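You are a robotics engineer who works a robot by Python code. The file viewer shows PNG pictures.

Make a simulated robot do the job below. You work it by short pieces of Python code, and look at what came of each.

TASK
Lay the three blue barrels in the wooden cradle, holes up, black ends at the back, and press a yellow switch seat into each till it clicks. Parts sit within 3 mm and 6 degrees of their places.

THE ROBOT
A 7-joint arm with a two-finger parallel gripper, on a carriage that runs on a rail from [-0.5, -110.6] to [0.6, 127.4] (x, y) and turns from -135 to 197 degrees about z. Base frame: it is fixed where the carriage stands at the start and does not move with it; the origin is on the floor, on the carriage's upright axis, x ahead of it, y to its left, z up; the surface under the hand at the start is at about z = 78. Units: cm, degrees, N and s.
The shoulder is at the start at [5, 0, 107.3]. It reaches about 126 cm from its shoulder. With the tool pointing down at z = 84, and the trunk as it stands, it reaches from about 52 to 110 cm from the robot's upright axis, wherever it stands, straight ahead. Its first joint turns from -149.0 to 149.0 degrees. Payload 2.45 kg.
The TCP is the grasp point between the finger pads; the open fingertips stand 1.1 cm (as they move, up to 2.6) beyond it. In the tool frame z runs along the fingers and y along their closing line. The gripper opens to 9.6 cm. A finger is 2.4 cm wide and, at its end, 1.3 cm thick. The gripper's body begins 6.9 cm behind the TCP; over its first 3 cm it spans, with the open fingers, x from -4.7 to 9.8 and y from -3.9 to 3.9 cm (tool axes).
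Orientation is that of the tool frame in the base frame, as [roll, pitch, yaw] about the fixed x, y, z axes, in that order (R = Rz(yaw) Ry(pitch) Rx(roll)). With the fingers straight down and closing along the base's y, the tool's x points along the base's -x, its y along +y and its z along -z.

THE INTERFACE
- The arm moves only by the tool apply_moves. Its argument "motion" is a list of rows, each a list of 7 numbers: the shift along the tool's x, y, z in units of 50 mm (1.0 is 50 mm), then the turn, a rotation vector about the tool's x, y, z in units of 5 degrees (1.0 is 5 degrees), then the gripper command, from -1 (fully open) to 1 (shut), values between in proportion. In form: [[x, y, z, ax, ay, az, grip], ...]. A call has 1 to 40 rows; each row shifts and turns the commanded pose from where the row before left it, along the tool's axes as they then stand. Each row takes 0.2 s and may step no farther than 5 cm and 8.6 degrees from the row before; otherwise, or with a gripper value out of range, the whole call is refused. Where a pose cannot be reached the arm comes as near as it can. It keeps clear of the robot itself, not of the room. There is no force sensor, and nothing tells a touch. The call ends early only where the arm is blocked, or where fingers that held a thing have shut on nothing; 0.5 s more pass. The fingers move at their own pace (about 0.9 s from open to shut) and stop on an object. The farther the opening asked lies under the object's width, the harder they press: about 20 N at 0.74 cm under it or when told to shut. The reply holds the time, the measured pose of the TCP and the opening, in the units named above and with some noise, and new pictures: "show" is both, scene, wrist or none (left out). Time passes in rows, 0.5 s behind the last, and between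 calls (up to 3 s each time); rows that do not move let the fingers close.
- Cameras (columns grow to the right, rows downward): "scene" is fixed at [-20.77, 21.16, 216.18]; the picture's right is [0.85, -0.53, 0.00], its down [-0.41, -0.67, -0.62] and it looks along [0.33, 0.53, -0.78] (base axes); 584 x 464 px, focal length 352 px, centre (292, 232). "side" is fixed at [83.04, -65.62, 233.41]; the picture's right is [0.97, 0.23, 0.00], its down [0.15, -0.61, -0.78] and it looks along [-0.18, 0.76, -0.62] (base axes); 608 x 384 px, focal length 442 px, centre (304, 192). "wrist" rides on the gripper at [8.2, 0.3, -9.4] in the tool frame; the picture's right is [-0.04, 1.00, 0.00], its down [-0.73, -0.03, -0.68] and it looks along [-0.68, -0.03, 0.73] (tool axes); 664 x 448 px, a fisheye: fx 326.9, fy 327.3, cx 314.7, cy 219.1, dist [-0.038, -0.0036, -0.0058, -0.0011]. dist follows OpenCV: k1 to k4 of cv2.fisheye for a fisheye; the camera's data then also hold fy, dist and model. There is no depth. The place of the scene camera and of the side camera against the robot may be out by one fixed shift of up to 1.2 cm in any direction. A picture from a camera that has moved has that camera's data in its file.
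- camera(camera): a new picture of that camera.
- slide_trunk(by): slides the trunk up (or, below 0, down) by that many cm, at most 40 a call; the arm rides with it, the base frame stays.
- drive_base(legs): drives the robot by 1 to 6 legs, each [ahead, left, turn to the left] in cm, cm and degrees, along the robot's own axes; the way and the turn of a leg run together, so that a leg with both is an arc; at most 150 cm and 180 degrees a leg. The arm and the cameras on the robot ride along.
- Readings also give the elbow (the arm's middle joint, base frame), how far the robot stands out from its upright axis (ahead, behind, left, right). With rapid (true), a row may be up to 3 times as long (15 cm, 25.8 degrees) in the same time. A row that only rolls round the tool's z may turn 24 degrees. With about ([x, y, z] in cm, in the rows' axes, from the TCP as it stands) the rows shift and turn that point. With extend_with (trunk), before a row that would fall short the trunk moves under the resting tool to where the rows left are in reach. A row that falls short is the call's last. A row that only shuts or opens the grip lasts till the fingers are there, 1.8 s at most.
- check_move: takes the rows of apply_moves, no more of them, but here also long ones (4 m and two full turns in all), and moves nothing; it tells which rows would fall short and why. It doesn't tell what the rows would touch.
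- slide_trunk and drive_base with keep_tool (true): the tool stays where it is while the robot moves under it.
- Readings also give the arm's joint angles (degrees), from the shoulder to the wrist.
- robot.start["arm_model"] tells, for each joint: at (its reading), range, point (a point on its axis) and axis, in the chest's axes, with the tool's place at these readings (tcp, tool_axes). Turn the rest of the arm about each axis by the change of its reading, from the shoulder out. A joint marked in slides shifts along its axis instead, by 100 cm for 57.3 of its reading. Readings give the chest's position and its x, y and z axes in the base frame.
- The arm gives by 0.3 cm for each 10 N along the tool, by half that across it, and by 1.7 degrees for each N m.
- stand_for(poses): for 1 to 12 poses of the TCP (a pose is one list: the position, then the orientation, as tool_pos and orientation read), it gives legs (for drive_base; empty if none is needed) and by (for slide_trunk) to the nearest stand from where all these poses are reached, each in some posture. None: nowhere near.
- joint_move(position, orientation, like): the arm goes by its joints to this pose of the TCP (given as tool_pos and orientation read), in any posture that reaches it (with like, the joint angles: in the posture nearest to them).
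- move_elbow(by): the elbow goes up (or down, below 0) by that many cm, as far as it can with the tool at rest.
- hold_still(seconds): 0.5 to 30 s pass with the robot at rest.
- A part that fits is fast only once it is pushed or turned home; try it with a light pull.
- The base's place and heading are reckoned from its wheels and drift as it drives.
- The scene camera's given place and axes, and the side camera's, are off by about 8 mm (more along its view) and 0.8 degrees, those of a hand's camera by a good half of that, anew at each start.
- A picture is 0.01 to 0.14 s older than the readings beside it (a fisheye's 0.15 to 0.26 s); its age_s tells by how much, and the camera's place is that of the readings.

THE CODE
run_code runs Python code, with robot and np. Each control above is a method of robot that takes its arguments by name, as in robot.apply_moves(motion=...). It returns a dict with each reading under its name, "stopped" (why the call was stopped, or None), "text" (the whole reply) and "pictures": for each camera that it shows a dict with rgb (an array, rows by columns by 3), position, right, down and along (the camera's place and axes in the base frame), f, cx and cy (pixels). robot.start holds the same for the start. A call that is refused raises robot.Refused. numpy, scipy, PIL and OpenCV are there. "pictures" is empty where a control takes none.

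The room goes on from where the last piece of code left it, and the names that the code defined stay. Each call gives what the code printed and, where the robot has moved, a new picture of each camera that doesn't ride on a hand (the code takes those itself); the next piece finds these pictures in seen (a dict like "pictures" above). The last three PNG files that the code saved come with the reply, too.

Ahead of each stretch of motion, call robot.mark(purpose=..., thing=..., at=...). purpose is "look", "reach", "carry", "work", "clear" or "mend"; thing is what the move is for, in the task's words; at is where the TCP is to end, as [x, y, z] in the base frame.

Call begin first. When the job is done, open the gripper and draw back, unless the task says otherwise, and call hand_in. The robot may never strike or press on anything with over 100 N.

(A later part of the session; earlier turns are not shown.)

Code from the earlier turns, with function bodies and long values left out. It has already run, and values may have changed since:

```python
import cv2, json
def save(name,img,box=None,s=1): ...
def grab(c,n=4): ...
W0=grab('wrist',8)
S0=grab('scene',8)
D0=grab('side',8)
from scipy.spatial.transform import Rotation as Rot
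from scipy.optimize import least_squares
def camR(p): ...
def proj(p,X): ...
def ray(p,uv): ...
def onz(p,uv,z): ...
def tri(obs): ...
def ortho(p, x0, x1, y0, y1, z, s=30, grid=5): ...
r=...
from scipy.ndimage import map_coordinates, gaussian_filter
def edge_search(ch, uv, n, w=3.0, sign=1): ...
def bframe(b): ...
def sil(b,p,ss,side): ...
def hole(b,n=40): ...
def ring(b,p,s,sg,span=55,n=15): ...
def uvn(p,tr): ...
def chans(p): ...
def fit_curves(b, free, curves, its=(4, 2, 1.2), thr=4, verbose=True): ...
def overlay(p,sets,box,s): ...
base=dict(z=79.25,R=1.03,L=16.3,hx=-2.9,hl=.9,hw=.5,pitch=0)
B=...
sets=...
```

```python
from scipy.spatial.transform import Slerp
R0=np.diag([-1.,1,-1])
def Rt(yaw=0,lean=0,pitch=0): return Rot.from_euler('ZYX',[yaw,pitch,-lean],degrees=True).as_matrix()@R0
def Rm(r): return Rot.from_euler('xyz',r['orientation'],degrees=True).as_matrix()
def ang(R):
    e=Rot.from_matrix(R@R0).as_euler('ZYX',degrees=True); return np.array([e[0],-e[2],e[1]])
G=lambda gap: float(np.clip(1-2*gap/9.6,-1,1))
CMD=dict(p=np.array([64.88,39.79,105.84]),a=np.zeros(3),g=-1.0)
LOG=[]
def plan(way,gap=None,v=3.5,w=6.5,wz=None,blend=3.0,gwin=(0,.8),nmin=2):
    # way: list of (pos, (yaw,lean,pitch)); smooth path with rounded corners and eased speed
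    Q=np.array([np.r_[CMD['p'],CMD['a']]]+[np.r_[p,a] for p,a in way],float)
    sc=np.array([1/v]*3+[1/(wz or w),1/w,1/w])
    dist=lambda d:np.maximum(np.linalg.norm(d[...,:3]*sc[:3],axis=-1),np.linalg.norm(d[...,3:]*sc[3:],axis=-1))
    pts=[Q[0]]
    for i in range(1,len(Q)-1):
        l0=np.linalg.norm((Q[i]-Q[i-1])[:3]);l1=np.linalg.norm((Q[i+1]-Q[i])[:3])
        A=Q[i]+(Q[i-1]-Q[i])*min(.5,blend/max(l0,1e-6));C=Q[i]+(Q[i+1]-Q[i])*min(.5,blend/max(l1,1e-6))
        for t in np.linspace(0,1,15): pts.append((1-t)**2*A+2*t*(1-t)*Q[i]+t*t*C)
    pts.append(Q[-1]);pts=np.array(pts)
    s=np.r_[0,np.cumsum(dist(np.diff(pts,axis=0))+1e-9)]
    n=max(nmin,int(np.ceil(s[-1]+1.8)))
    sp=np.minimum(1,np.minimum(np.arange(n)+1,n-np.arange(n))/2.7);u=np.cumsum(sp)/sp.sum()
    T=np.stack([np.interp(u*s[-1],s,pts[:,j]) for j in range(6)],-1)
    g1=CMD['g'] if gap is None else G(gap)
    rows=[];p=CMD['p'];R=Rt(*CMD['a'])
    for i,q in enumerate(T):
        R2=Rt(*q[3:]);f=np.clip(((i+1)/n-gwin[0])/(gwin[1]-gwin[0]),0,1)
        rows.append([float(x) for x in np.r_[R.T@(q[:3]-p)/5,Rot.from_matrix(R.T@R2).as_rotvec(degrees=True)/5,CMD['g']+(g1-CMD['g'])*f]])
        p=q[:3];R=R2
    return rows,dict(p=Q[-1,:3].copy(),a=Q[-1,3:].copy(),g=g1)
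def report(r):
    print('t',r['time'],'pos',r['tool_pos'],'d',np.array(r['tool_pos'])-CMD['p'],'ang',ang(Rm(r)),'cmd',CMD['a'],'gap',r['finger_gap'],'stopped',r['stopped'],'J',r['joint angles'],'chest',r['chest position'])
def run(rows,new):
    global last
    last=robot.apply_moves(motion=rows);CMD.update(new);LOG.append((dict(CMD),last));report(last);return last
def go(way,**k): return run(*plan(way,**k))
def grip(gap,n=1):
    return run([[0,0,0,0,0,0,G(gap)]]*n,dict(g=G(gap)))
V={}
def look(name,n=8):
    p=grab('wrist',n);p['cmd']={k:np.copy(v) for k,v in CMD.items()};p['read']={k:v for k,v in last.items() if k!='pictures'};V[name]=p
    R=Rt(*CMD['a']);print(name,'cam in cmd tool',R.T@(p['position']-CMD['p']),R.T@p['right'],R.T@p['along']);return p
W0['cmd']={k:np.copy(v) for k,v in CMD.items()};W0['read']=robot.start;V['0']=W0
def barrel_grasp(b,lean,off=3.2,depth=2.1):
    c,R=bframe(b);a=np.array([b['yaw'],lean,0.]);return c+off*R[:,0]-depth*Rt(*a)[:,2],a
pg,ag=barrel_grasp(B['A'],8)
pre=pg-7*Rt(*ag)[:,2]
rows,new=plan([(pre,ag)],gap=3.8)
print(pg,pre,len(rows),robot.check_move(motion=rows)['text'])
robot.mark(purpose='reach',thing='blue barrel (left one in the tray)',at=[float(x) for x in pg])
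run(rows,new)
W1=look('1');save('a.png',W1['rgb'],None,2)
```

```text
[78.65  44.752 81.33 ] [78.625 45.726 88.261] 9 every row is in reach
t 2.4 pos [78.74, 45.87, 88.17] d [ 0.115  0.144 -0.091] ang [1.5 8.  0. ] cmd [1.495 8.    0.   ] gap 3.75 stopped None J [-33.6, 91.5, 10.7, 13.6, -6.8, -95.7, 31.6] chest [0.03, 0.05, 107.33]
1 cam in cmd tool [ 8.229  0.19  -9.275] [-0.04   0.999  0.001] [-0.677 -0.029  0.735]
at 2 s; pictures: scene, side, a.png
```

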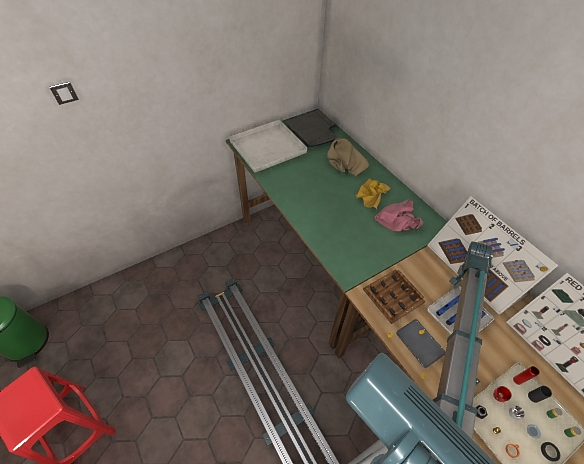

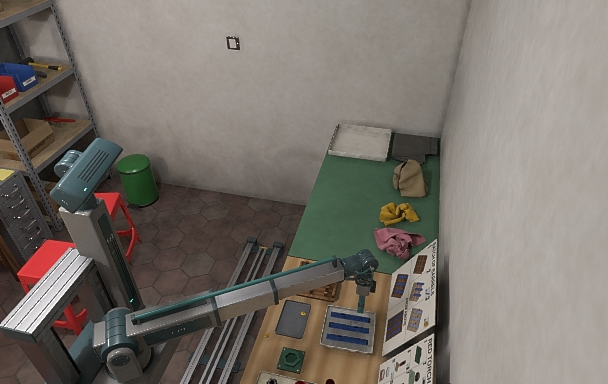

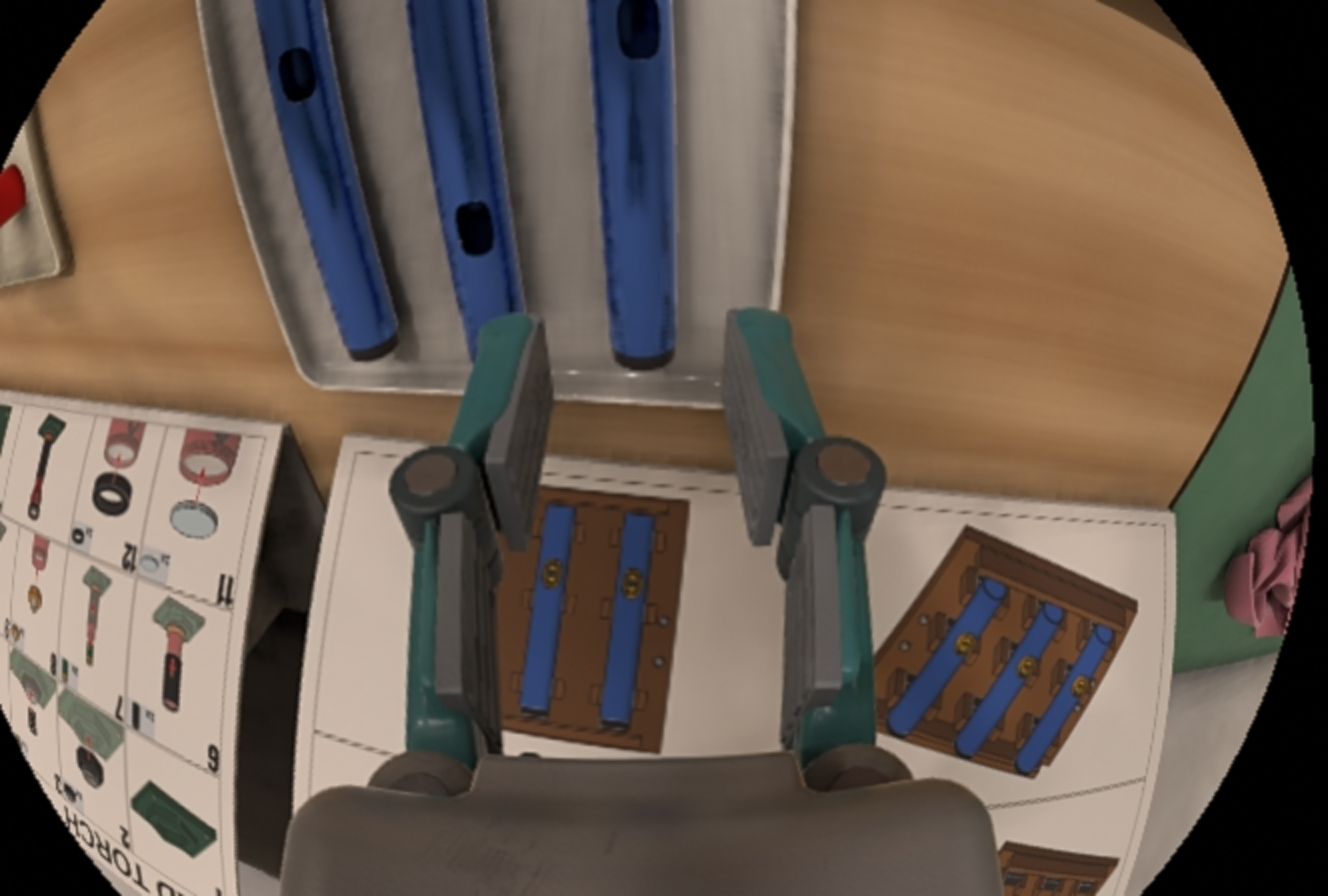

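```python
Rc0=camR(W0)@R0      # rows: right,down,along in tool frame
print(Rc0, camR(W1)@Rt(*W1['cmd']['a']))
HE=np.array([8.2,0.3,-9.4,0,0,0.])
def toolcam(p,he=None):
    he=HE if he is None else he
    Rc=Rc0@Rot.from_rotvec(he[3:],degrees=True).as_matrix().T
    q=dict(p);q.update(position=he[:3].copy(),right=Rc[0],down=Rc[1],along=Rc[2]);return q
def wcam(p,he=None,d=None):
    t=toolcam(p,he);R=Rt(*p['cmd']['a']);pos=p['cmd']['p']
    if d is not None: R=Rot.from_rotvec(d[3:],degrees=True).as_matrix()@R;pos=pos+d[:3]
    q=dict(p);q.update(position=pos+R@t['position'],right=R@t['right'],down=R@t['down'],along=R@t['along']);return q
def padpts(gap,tip):
    o=[]
    for s in(-1,1):
        for x in np.linspace(-1.2,1.2,13):o.append([x,s*gap/2,tip])
        for z in np.linspace(0,4,21):o+=[[1.2,s*gap/2,tip-z],[-1.2,s*gap/2,tip-z]]
        for y in np.linspace(0,1.3,8):o.append([1.2,s*(gap/2+y),tip])
    return np.array(o)
save('a.png',overlay(W0,[(proj(toolcam(W0),padpts(9.58,1.1)),(0,255,0))],(100,160,550,320),3))
save('b.png',overlay(W1,[(proj(toolcam(W1),padpts(3.75,2.53)),(0,255,0))],(190,140,450,300),5))
w0,w1=wcam(W0),wcam(W1);sets=[]
for k in B:
    ss=np.linspace(-7,6.5,30);s1=np.linspace(-3,6.5,30) if k!='B' else np.linspace(-4,3,20)
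    cv=[(w0,lambda b:sil(b,w0,ss,1),'lum',1),(w0,lambda b:sil(b,w0,ss,-1),'lum',1),(w0,hole,'lum',1),(w1,lambda b:sil(b,w1,s1,1),'lum',1),(w1,lambda b:sil(b,w1,s1,-1),'lum',1),(w1,hole,'lum',1)]
    if k!='B': cv+=[(w0,lambda b:ring(b,w0,-b['L']/2,-1),'lum',-1),(w0,lambda b:ring(b,w0,b['L']/2,1),'lum',1),(w1,lambda b:ring(b,w1,b['L']/2,1),'lum',1)]
    else: cv+=[(w0,lambda b:ring(b,w0,-b['L']/2,-1),'lum',1)]
    bb,obs=fit_curves(B[k],['x','y','z','yaw','R','roll','hx','hl','hw']+(['L'] if k!='B' else []),cv,its=(7,4,2,2))
    for p,fn,e,n,ok in obs:
        if p is w1: sets+=[(proj(p,fn(bb)[0]),(0,255,0))]
save('c.png',overlay(W1,sets,(110,0,370,200),5))
```

```text
[[-0.04   0.999  0.002]
 [-0.733 -0.028 -0.68 ]
 [-0.679 -0.028  0.733]] [[-0.04   0.999  0.001]
 [-0.734 -0.029 -0.678]
 [-0.677 -0.028  0.735]]
{'z': 79.424, 'R': 1.073, 'L': 16.309, 'hx': -2.839, 'hl': 0.885, 'hw': 0.556, 'pitch': 0.0, 'x': 75.209, 'y': 44.564, 'yaw': 1.583, 'roll': 23.287} mad 0.2 252
{'z': 79.537, 'R': 1.072, 'L': 16.3, 'hx': -2.929, 'hl': 0.917, 'hw': 0.537, 'pitch': 0.0, 'x': 75.419, 'y': 39.382, 'yaw': 181.649, 'roll': -21.521} mad 0.21 215
{'z': 79.816, 'R': 0.894, 'L': 16.295, 'hx': -2.806, 'hl': 0.87, 'hw': 0.92, 'pitch': 0.0, 'x': 75.442, 'y': 34.008, 'yaw': 2.795, 'roll': 43.267} mad 0.51 258
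at 2 s; pictures: a.png, b.png, c.png
```

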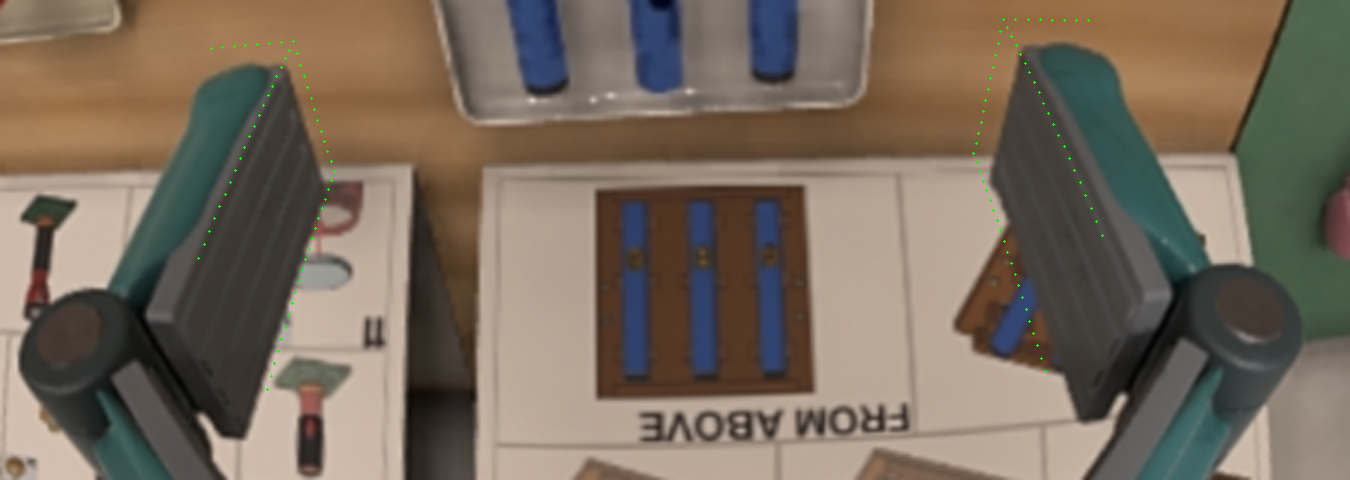

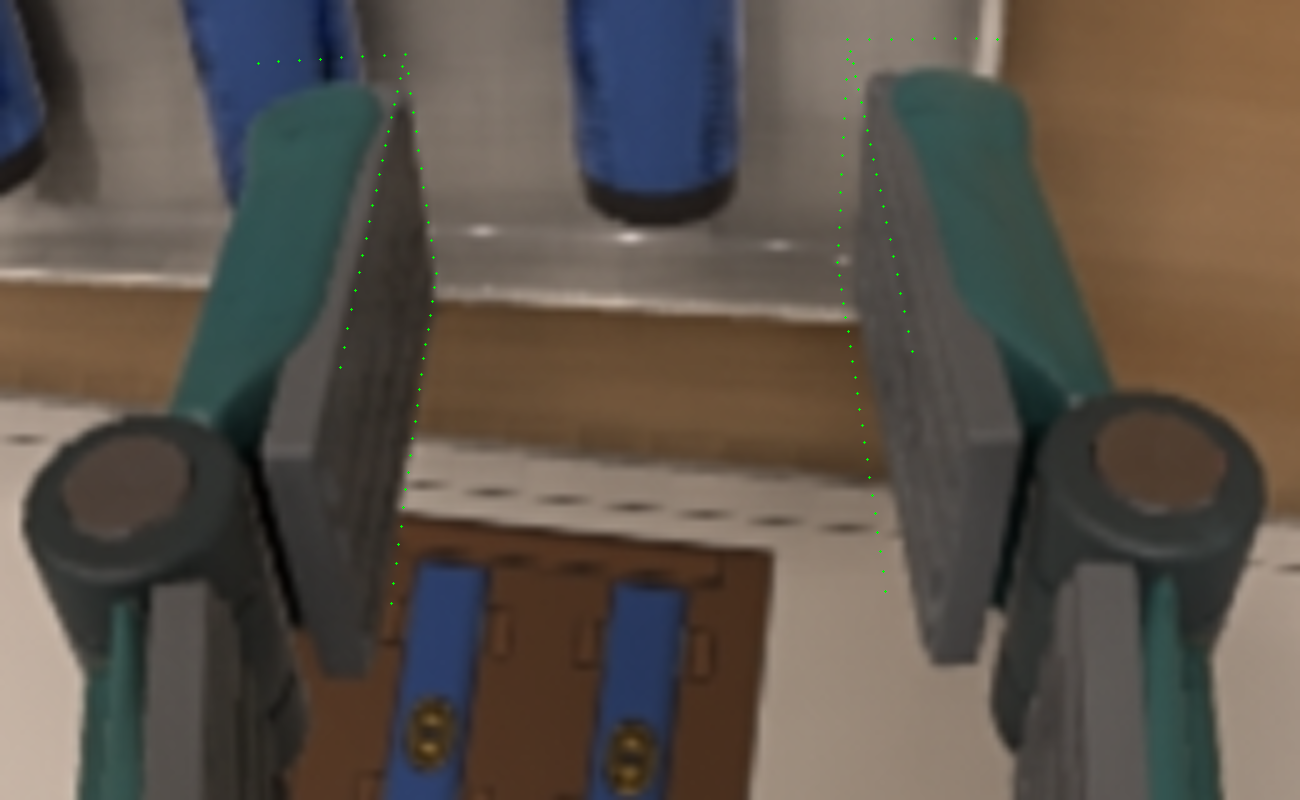

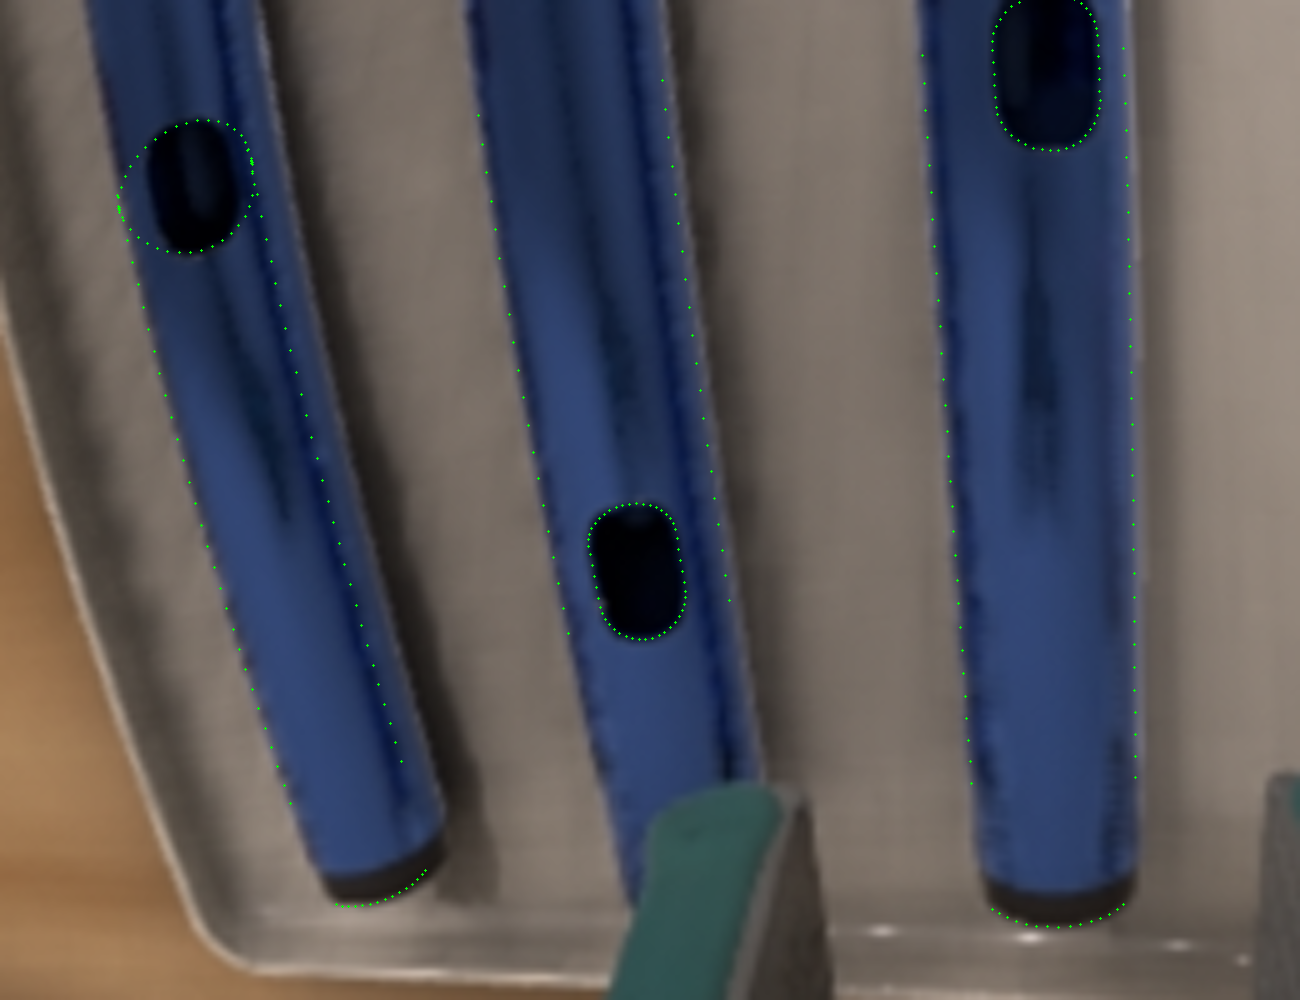

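```python
def zoom(p,box,s,gain=1.,gam=1.,sets=(),step=10):
    q=dict(p);q['rgb']=np.clip(255*(p['rgb']/255.*gain)**gam,0,255).astype(np.uint8)
    im=overlay(q,sets,box,s);x0,y0,x1,y1=box
    for x in range(-(-x0//step)*step,x1,step):
        c=int((x-x0+.5)*s-.5);cv2.line(im,(c,0),(c,8),(255,255,0),1);cv2.putText(im,str(x),(c-12,20),0,.4,(255,255,0),1)
    for y in range(-(-y0//step)*step,y1,step):
        r=int((y-y0+.5)*s-.5);cv2.line(im,(0,r),(8,r),(255,255,0),1);cv2.putText(im,str(y),(10,r+4),0,.4,(255,255,0),1)
    return im
save('a.png',np.hstack([zoom(W0,(140,170,220,315),8,1.6),zoom(W0,(420,170,500,315),8,1.6)]))
save('b.png',np.hstack([zoom(W1,(220,145,290,285),8,1.6),zoom(W1,(350,145,420,285),8,1.6)]))
save('c.png',zoom(W1,(240,235,580,400),4,1.4))
```

```text
at 2 s; pictures: a.png, b.png, c.png
```

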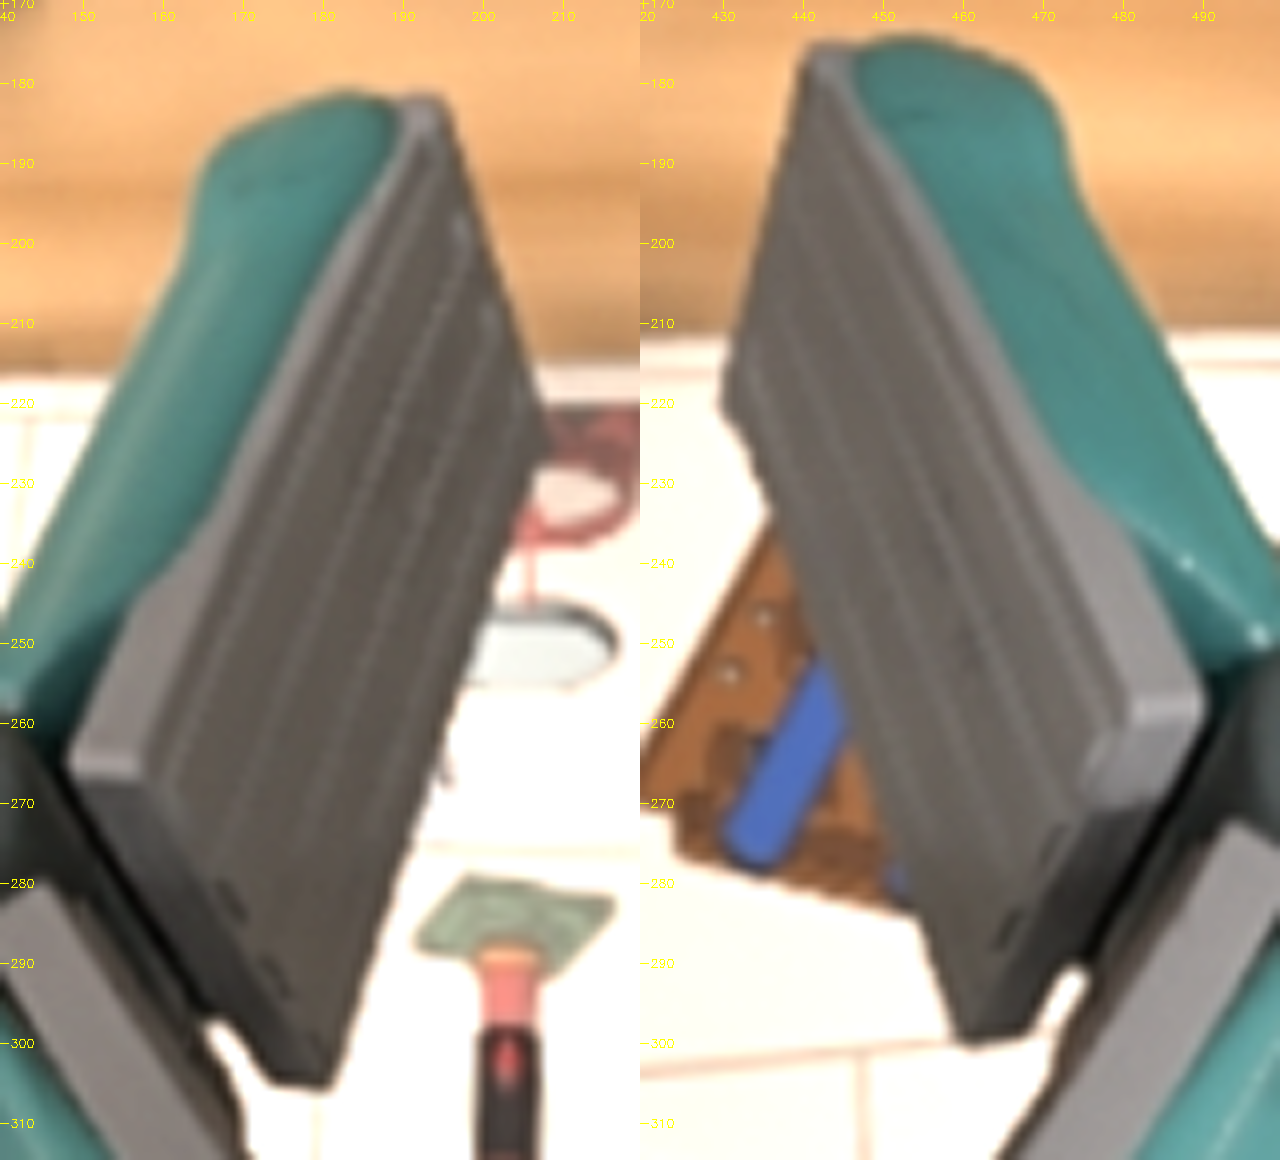

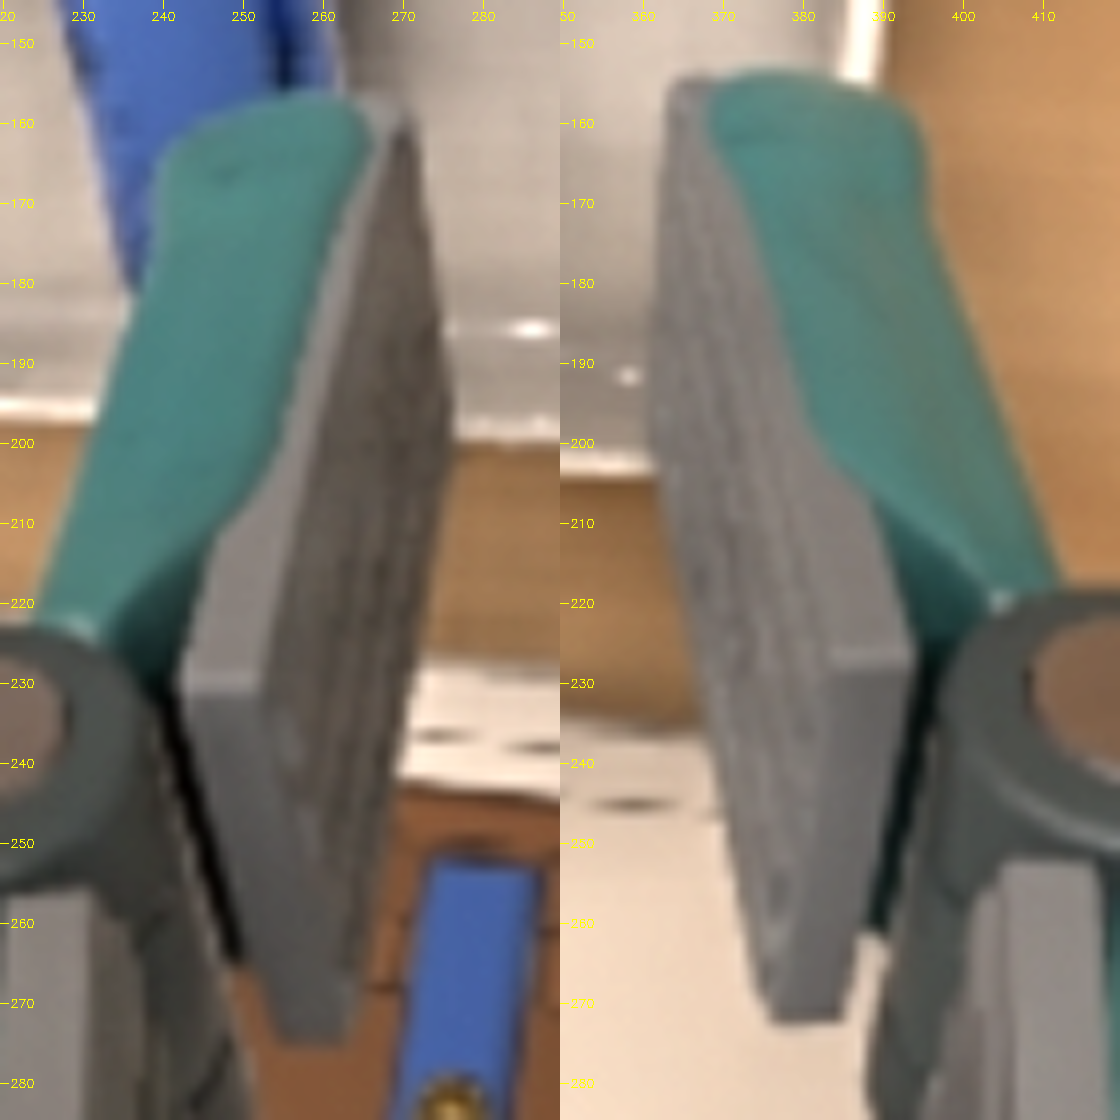

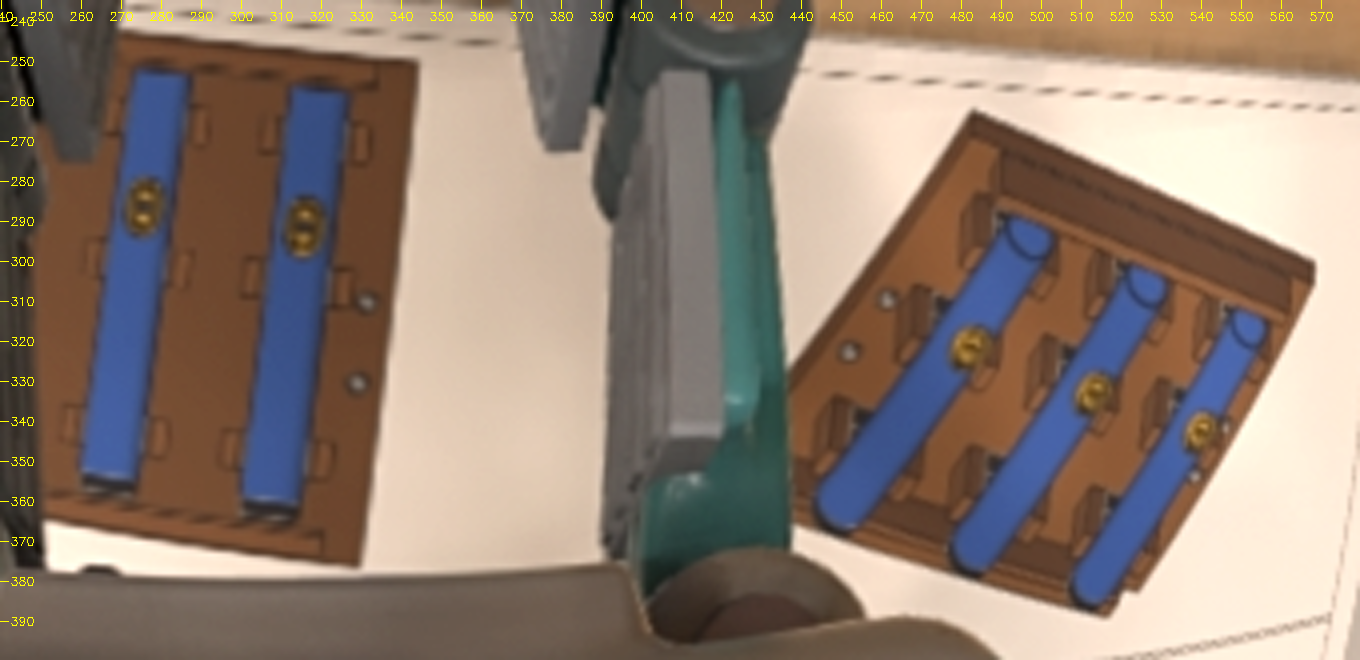

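```python
PADS=[(9.6,np.array([[194.3,180.5],[208.3,224.5],[156.5,266],[180.6,307.5],[440.3,174],[429.3,219.5],[481.8,258.5],[459.8,302]])),
      (3.78,np.array([[270.5,155],[276.6,198],[252,230.5],[263.3,276.5],[363.3,153],[360.5,196],[383.5,227],[375.7,273.5]]))]
HE0=np.array([8.2,0.3,-9.4,0,0,0.])
def padc(gap,tip,w,l): return np.array([[sx*w,sy*gap/2,tip-dz] for sy in(-1,1) for dz in(0,l) for sx in(1,-1)])
def padres(he,v):
    w,l,t0,t1,g0,g1=v;tc=toolcam(W0,he)
    return np.r_[((proj(tc,padc(g0,t0,w,l))-PADS[0][1])/.7).ravel(),((proj(tc,padc(g1,t1,w,l))-PADS[1][1])/.7).ravel(),(t0-1.1)/.05,(t1-2.53)/.1,(g0-9.6)/.04,(g1-3.78)/.04]
s=least_squares(lambda v:np.r_[padres(v[:6],v[6:]),(v[:6]-HE0)/[.35,.35,.35,.4,.4,.4]],np.r_[HE0,1.2,4.2,1.1,2.5,9.6,3.8])
print(s.x,np.sqrt(np.diag(np.linalg.inv(s.jac.T@s.jac))));print(s.fun)
HE=s.x[:6].copy();PADV=s.x[6:].copy()
w0,w1=wcam(W0),wcam(W1);sets=[]
def chans(p):
    im=p['rgb'].astype(float);return {'lum':im@[.3,.59,.11],'b':im[...,2],'r':im[...,0],'br':im[...,2]-im[...,0],'nb':200*(im[...,2]-im[...,0])/(im[...,2]+im[...,0]+20)}
B1={}
for k in B:
    ss=np.linspace(-7,6.5,30);s1=np.linspace(-3,6.5,30) if k!='B' else np.linspace(-4,3,20)
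    cv=[(w0,lambda b:sil(b,w0,ss,1),'r',1),(w0,lambda b:sil(b,w0,ss,-1),'r',1),(w0,hole,'b',1),(w1,lambda b:sil(b,w1,s1,1),'r',1),(w1,lambda b:sil(b,w1,s1,-1),'r',1),(w1,hole,'b',1)]
    if k!='B': cv+=[(w0,lambda b:ring(b,w0,-b['L']/2,-1),'lum',-1),(w0,lambda b:ring(b,w0,b['L']/2,1),'lum',1),(w1,lambda b:ring(b,w1,b['L']/2,1),'lum',1)]
    else: cv+=[(w0,lambda b:ring(b,w0,-b['L']/2,-1),'lum',1)]
    bb,obs=fit_curves(B[k],['x','y','z'],cv,its=(7,4),verbose=False)
    bb,obs=fit_curves(bb,['x','y','z','yaw','R','roll','hx','hl','hw']+(['L'] if k!='B' else []),cv,its=(3,2,2));B1[k]=bb
    for p,fn,e,n,ok in obs:
        if p is w1: sets+=[(proj(p,fn(bb)[0]),(0,255,0))]
save('c.png',overlay(W1,sets,(110,0,370,200),5))
```

```text
[ 7.858  0.144 -8.877 -0.12   0.955 -0.338  1.134  4.369  1.078  2.577  9.569  3.881] [0.048 0.044 0.078 0.141 0.25  0.168 0.011 0.032 0.045 0.047 0.037 0.022]
[-0.224 -0.562 -1.068 -2.029 -0.056  0.411  0.814  1.32   1.035 -0.693  1.631 -2.787 -0.632  0.615 -0.612  0.885 -1.682  0.889 -2.09   1.469  2.463
 -0.871  1.574 -0.419  1.752 -0.01   1.707  1.146 -2.574 -0.33  -1.81   0.365 -0.449  0.47  -0.779  2.515 -0.978 -0.444  1.495 -0.3    2.387 -0.846]
{'z': 79.519, 'R': 1.035, 'L': 16.256, 'hx': -2.65, 'hl': 1.155, 'hw': 0.533, 'pitch': 0.0, 'x': 74.707, 'y': 44.476, 'yaw': 1.921, 'roll': 23.909} mad 0.22 241
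{'z': 79.42, 'R': 1.051, 'L': 16.3, 'hx': -2.574, 'hl': 0.894, 'hw': 0.512, 'pitch': 0.0, 'x': 75.606, 'y': 39.436, 'yaw': 182.083, 'roll': -21.434} mad 0.3 215
{'z': 79.362, 'R': 1.037, 'L': 16.35, 'hx': -2.488, 'hl': 0.901, 'hw': 0.52, 'pitch': 0.0, 'x': 75.153, 'y': 34.159, 'yaw': 3.311, 'roll': 29.715} mad 0.28 265
at 2 s; pictures: c.png
```

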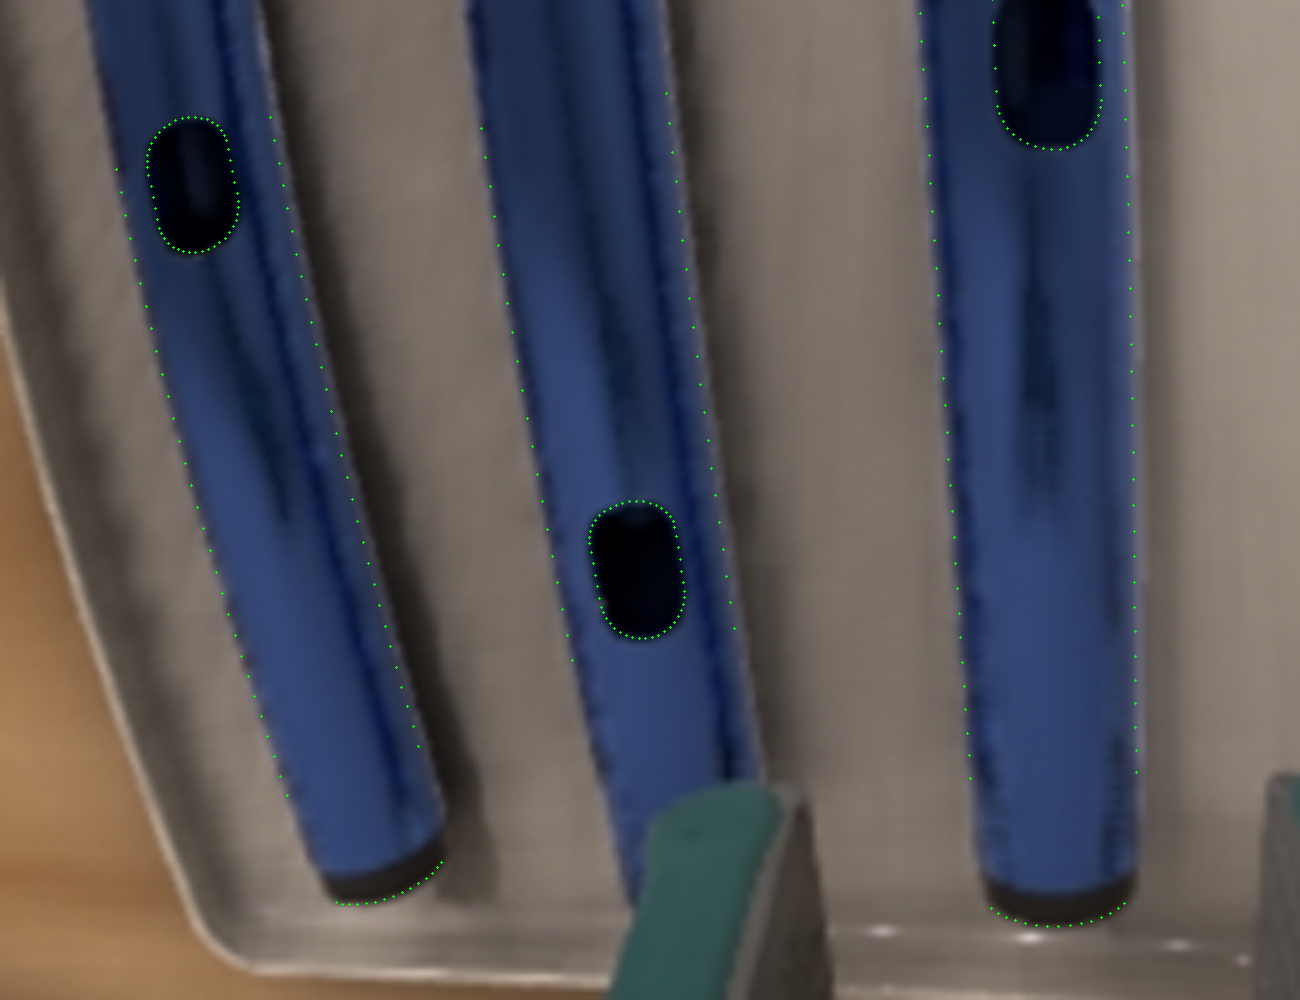

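```python
HE[3:]=0;w0,w1=wcam(W0),wcam(W1)
pp=[]
for a,b in [((261,215),(171.5,218)),((512,211.5),(588,255)),((371,290.5),(330,376)),((368.5,221.5),(344.5,250)),((237.5,215),(144,212))]:
    X,e=tri([(w0,np.array(a)-.25),(w1,np.array(b)-.25)]);print(X,e);pp.append(X)
pp=np.array(pp);c=pp.mean(0);n=np.linalg.svd(pp-c)[2][2];n*=np.sign(n[2]);print(c,n)
def mkplane(c,n):
    e1=np.array([0,-1.,0]);e1-=n*(n@e1);e1/=np.linalg.norm(e1);e2=np.cross(e1,n);return np.array(c,float),e1,e2
BOARD=mkplane(c,n)
def rect(p,pl,u0,u1,v0,v1,s):
    c,e1,e2=pl;U,Vv=np.meshgrid(np.arange(u0,u1,1/s),np.arange(v0,v1,1/s))
    uv=proj(p,c+U[...,None]*e1+Vv[...,None]*e2).astype(np.float32)
    return cv2.remap(p['rgb'],uv[...,0],uv[...,1],cv2.INTER_CUBIC)
save('a.png',np.vstack([rect(w,BOARD,-30,60,-30,6,14) for w in (w0,w1)]))
```

```text
[89.732 30.379 78.261] [array([0.15, 0.78]), array([-0.1 , -1.28])]
[90.258 72.593 78.186] [array([ 0.03, -0.16]), array([-0.09,  0.26])]
[95.819 46.452 88.207] [array([0.32, 0.16]), array([-0.52, -0.37])]
[90.311 46.531 79.565] [array([-0., -0.]), array([0.  , 0.01])]
[90.052 26.447 77.619] [array([0.04, 0.28]), array([-0.02, -0.45])]
[91.234 44.48  80.368] [-0.867  0.003  0.499]
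at 2 s; pictures: a.png
```

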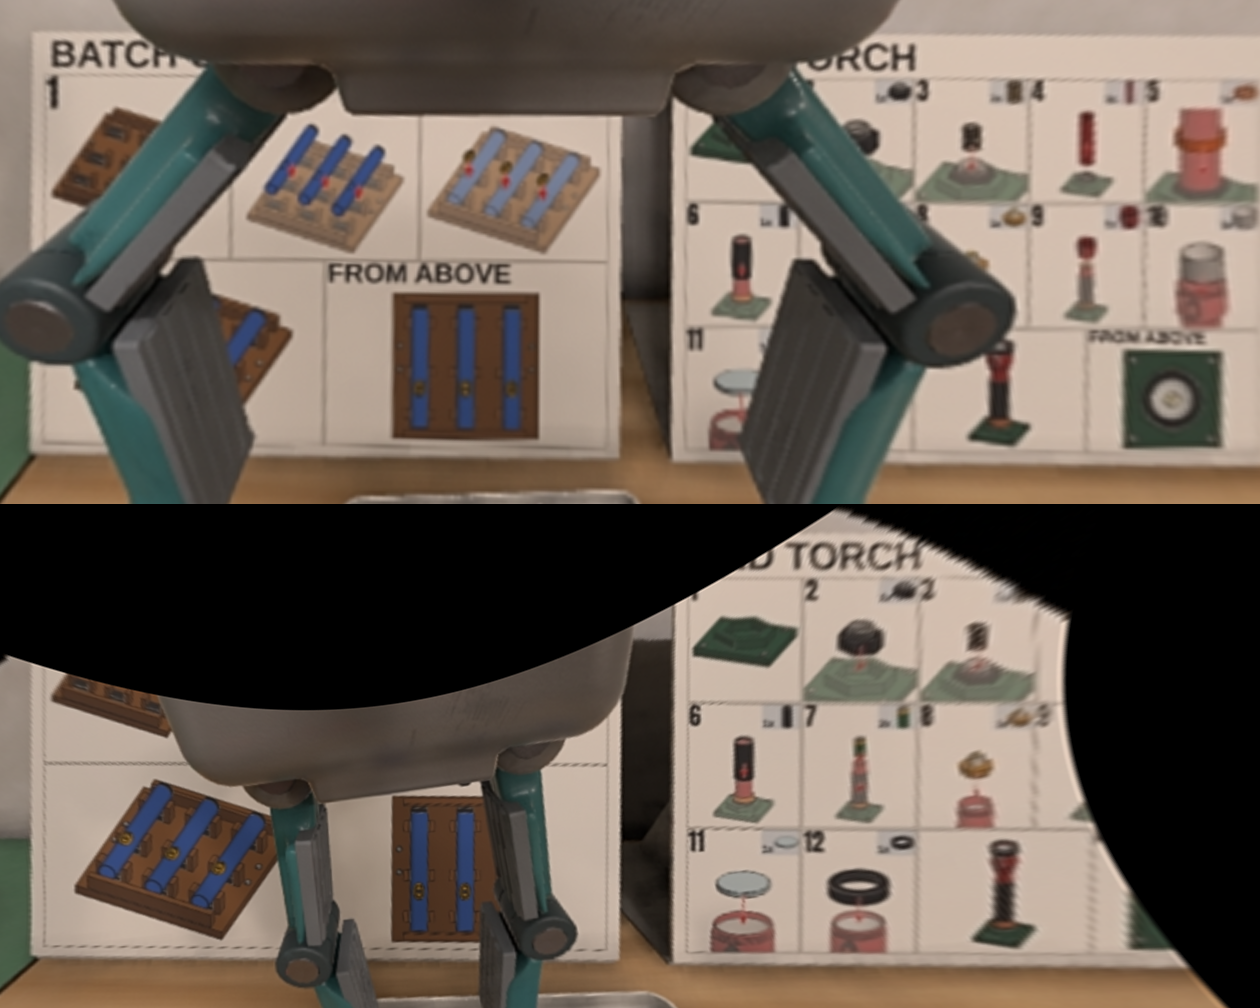

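```python
def tipz(gap):
    s=np.clip((gap/2-1.03)/5.5,-1,1);return 2.6-5.5*(1-np.sqrt(1-s*s))
def fmask(p,extra=None):
    gap=p['read']['finger_gap'];t=tipz(gap);tc=toolcam(p);m=np.zeros(p['rgb'].shape[:2],np.uint8)
    cv2.circle(m,(315,219),322,1,-1);m[:2]=0;m[:,:2]=0;m[-2:]=0;m[372:,135:505]=0
    for s in(-1,1):
        for pts in ([[x,s*(gap/2+y),t+z] for x in(-1.35,1.35) for y,z in((-.15,.1),(1.5,.1),(2.2,-5),(-.15,-5))],
                    [[x,s*y,z] for x in(-1.4,1.4) for y,z in((gap/2,t-3.5),(gap/2+2.3,t-3.5),(1,-7.5),(3.4,-7.5))]):
            cv2.fillConvexPoly(m,cv2.convexHull(proj(tc,np.array(pts)).astype(np.int32)),0)
    if p.get('held') is not None: cv2.fillConvexPoly(m,cv2.convexHull(proj(tc,p['held']).astype(np.int32)),0)
    return m
DV={}
def wv(k): return wcam(V[k],None,DV.get(k))
def rectg(k,pl,box,s):
    p=wv(k);c,e1,e2=pl;U,Vv=np.meshgrid(np.arange(box[0],box[1],1/s),np.arange(box[2],box[3],1/s))
    uv=proj(p,c+U[...,None]*e1+Vv[...,None]*e2).astype(np.float32)
    g=cv2.remap((p['rgb']@np.array([.3,.59,.11])).astype(np.float32),uv[...,0],uv[...,1],cv2.INTER_CUBIC)
    m=cv2.remap(fmask(p),uv[...,0],uv[...,1],cv2.INTER_NEAREST)
    return cv2.GaussianBlur(g,(0,0),1.0),m
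def tracks_on(pl,box,keys,s=12,h=13,sr=7,ncc=.9,nmax=60,q=.03,keep=None):
    Rr={k:rectg(k,pl,box,s) for k in keys};c,e1,e2=pl
    ok={k:cv2.erode(Rr[k][1],np.ones((2*h+5,2*h+5),np.uint8)) for k in keys}
    for k in keys: b=h+sr+1;ok[k][:b]=0;ok[k][-b:]=0;ok[k][:,:b]=0;ok[k][:,-b:]=0
    free=(sum(ok.values())>=2).astype(np.uint8);out=[]
    X=lambda x,y:c+(box[0]+x/s)*e1+(box[2]+y/s)*e2
    for k in keys:
        f=cv2.goodFeaturesToTrack(Rr[k][0],nmax,q,18,mask=ok[k]*free,blockSize=9)
        if f is None: continue
        for x,y in f[:,0].astype(int):
            if keep is not None and not keep(X(x,y)): continue
            T=Rr[k][0][y-h:y+h+1,x-h:x+h+1]
            if T.std()<4: continue
            obs={k:proj(wv(k),X(x,y))}
            for j in keys:
                if j==k or not ok[j][y,x]: continue
                C=cv2.matchTemplate(Rr[j][0][y-h-sr:y+h+sr+1,x-h-sr:x+h+sr+1],T,cv2.TM_CCOEFF_NORMED);iy,ix=np.unravel_index(C.argmax(),C.shape)
                if C.max()<ncc or min(ix,iy)==0 or max(ix,iy)==2*sr: continue
                g=np.array([C[iy,ix+1]-C[iy,ix-1],C[iy+1,ix]-C[iy-1,ix]])/2
                hxy=(C[iy+1,ix+1]+C[iy-1,ix-1]-C[iy+1,ix-1]-C[iy-1,ix+1])/4
                Hh=np.array([[C[iy,ix+1]+C[iy,ix-1]-2*C[iy,ix],hxy],[hxy,C[iy+1,ix]+C[iy-1,ix]-2*C[iy,ix]]])
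                ev=np.linalg.eigvalsh(-Hh)
                if ev[0]<.12*ev[1]: continue
                d=-np.linalg.solve(Hh,g);obs[j]=proj(wv(j),X(x+ix-sr+d[0],y+iy-sr+d[1]))
            if len(obs)>1: out.append((X(x,y),obs));cv2.circle(free,(int(x),int(y)),18,0,-1)
    return out
def BA(tr,keys,sp=.04,sa=.06,padw=.5):
    global HE,PADV
    idx={k:np.array([i for i,t in enumerate(tr) if k in t[1]],int) for k in keys}
    uvs={k:np.array([tr[i][1][k] for i in idx[k]]).reshape(-1,2) for k in keys}
    def solve(v):
        cams={k:wcam(V[k],v[:6],v[12+6*i:18+6*i]) for i,k in enumerate(keys)}
        A=np.zeros((len(tr),3,3));b=np.zeros((len(tr),3))
        for k in keys:
            d=ray(cams[k],uvs[k]);w=1/np.sum((np.array([tr[i][0] for i in idx[k]]).reshape(-1,3)-cams[k]['position'])**2,1)
            M=(np.eye(3)-d[:,:,None]*d[:,None,:])*w[:,None,None];A[idx[k]]+=M;b[idx[k]]+=M@cams[k]['position']
        X=np.linalg.solve(A,b[...,None])[...,0]
        return X,np.concatenate([(proj(cams[k],X[idx[k]])-uvs[k]).ravel() for k in keys])
    def res(v):
        r=solve(v)[1]/.3;r=np.sign(r)*np.sqrt(4*np.log1p(r*r/4))
        return np.r_[r,padw*padres(v[:6],v[6:12]),(v[:6]-HE0)/[.35,.35,.35,.35,.35,.35],(v[12:].reshape(-1,6)/([sp]*3+[sa]*3)).ravel()]
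    s=least_squares(res,np.r_[HE,PADV,np.concatenate([DV.get(k,np.zeros(6)) for k in keys])])
    HE=s.x[:6].copy();PADV=s.x[6:12].copy();X,r=solve(s.x)
    print('HE',HE,'+-',np.sqrt(np.diag(np.linalg.inv(s.jac.T@s.jac)))[:6],'pad',PADV,'n',len(tr),'mad',np.median(np.abs(r)))
    for i,k in enumerate(keys): DV[k]=s.x[12+6*i:18+6*i];print(k,len(idx[k]),DV[k])
    return X
tr=tracks_on(BOARD,(-32,62,-30,6),['0','1'])
X=BA(tr,['0','1'])
c=X.mean(0);n=np.linalg.svd(X-c)[2][2];n*=np.sign(n[2]);print(c,n,np.std((X-c)@n))
def fitB():
    w0,w1=wv('0'),wv('1')
    for k in B:
        ss=np.linspace(-7,6.5,30);s1=np.linspace(-3,6.5,30) if k!='B' else np.linspace(-4,3,20)
        cv=[(w0,lambda b:sil(b,w0,ss,1),'r',1),(w0,lambda b:sil(b,w0,ss,-1),'r',1),(w0,hole,'b',1),(w1,lambda b:sil(b,w1,s1,1),'r',1),(w1,lambda b:sil(b,w1,s1,-1),'r',1),(w1,hole,'b',1)]
        if k!='B': cv+=[(w0,lambda b:ring(b,w0,-b['L']/2,-1),'lum',-1),(w0,lambda b:ring(b,w0,b['L']/2,1),'lum',1),(w1,lambda b:ring(b,w1,b['L']/2,1),'lum',1)]
        else: cv+=[(w0,lambda b:ring(b,w0,-b['L']/2,-1),'lum',1)]
        bb,obs=fit_curves(B[k],['x','y','z'],cv,its=(7,4),verbose=False)
        B1[k],obs=fit_curves(bb,['x','y','z','yaw','R','roll','hx','hl','hw']+(['L'] if k!='B' else []),cv,its=(3,2,2))
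fitB()
```

```text
HE [ 8.026  0.205 -8.761  0.029 -0.072 -0.092] +- [0.071 0.047 0.122 0.17  0.184 0.201] pad [1.154 4.313 1.043 2.524 9.603 3.885] n 11 mad 0.023229758947280743
0 11 [ 0.019 -0.006  0.013 -0.016 -0.035  0.011]
1 11 [-0.019  0.006 -0.013  0.016  0.015 -0.018]
[91.746 18.456 82.028] [-0.872  0.014  0.49 ] 0.10610632699923804
{'z': 79.062, 'R': 1.059, 'L': 16.149, 'hx': -2.789, 'hl': 0.879, 'hw': 0.547, 'pitch': 0.0, 'x': 75.303, 'y': 44.433, 'yaw': 1.656, 'roll': 23.207} mad 0.2 252
{'z': 79.073, 'R': 1.069, 'L': 16.3, 'hx': -2.893, 'hl': 0.913, 'hw': 0.528, 'pitch': 0.0, 'x': 75.58, 'y': 39.29, 'yaw': 181.712, 'roll': -21.068} mad 0.2 215
{'z': 79.037, 'R': 1.059, 'L': 16.203, 'hx': -2.842, 'hl': 0.909, 'hw': 0.533, 'pitch': 0.0, 'x': 75.665, 'y': 33.945, 'yaw': 2.691, 'roll': 30.825} mad 0.19 265
at 2 s; pictures: none, as the robot has not moved
```

```python
pg,ag=barrel_grasp(B1['A'],8,off=3.15,depth=2.1);print(pg,ag)
robot.mark(purpose='reach',thing='blue barrel (left one in the tray)',at=[float(x) for x in pg])
go([(pg,ag)],gap=3.1,v=2.0,gwin=(0,.4))
W2=look('2');save('a.png',W2['rgb'],None,2)
w2=wv('2');b=B1['A'];ss=np.linspace(-3,8,30)
save('b.png',overlay(W2,[(proj(w2,f[0]),(0,255,0)) for f in (sil(b,w2,ss,1),sil(b,w2,ss,-1),hole(b),ring(b,w2,b['L']/2,1))],(200,0,430,300),4))
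```

```text
[78.443 44.816 81.141] [1.656 8.    0.   ]
t 3.8 pos [78.45, 44.76, 81.37] d [ 0.007 -0.056  0.229] ang [ 1.5  8.  -0.1] cmd [1.656 8.    0.   ] gap 3.1 stopped None J [-33.1, 87.0, 10.6, 13.3, -6.9, -91.1, 31.7] chest [0.01, 0.04, 107.34]
2 cam in cmd tool [ 8.075  0.139 -9.49 ] [-0.041  0.999 -0.002] [-0.679 -0.027  0.733]
at 4 s; pictures: scene, side, a.png, b.png
```

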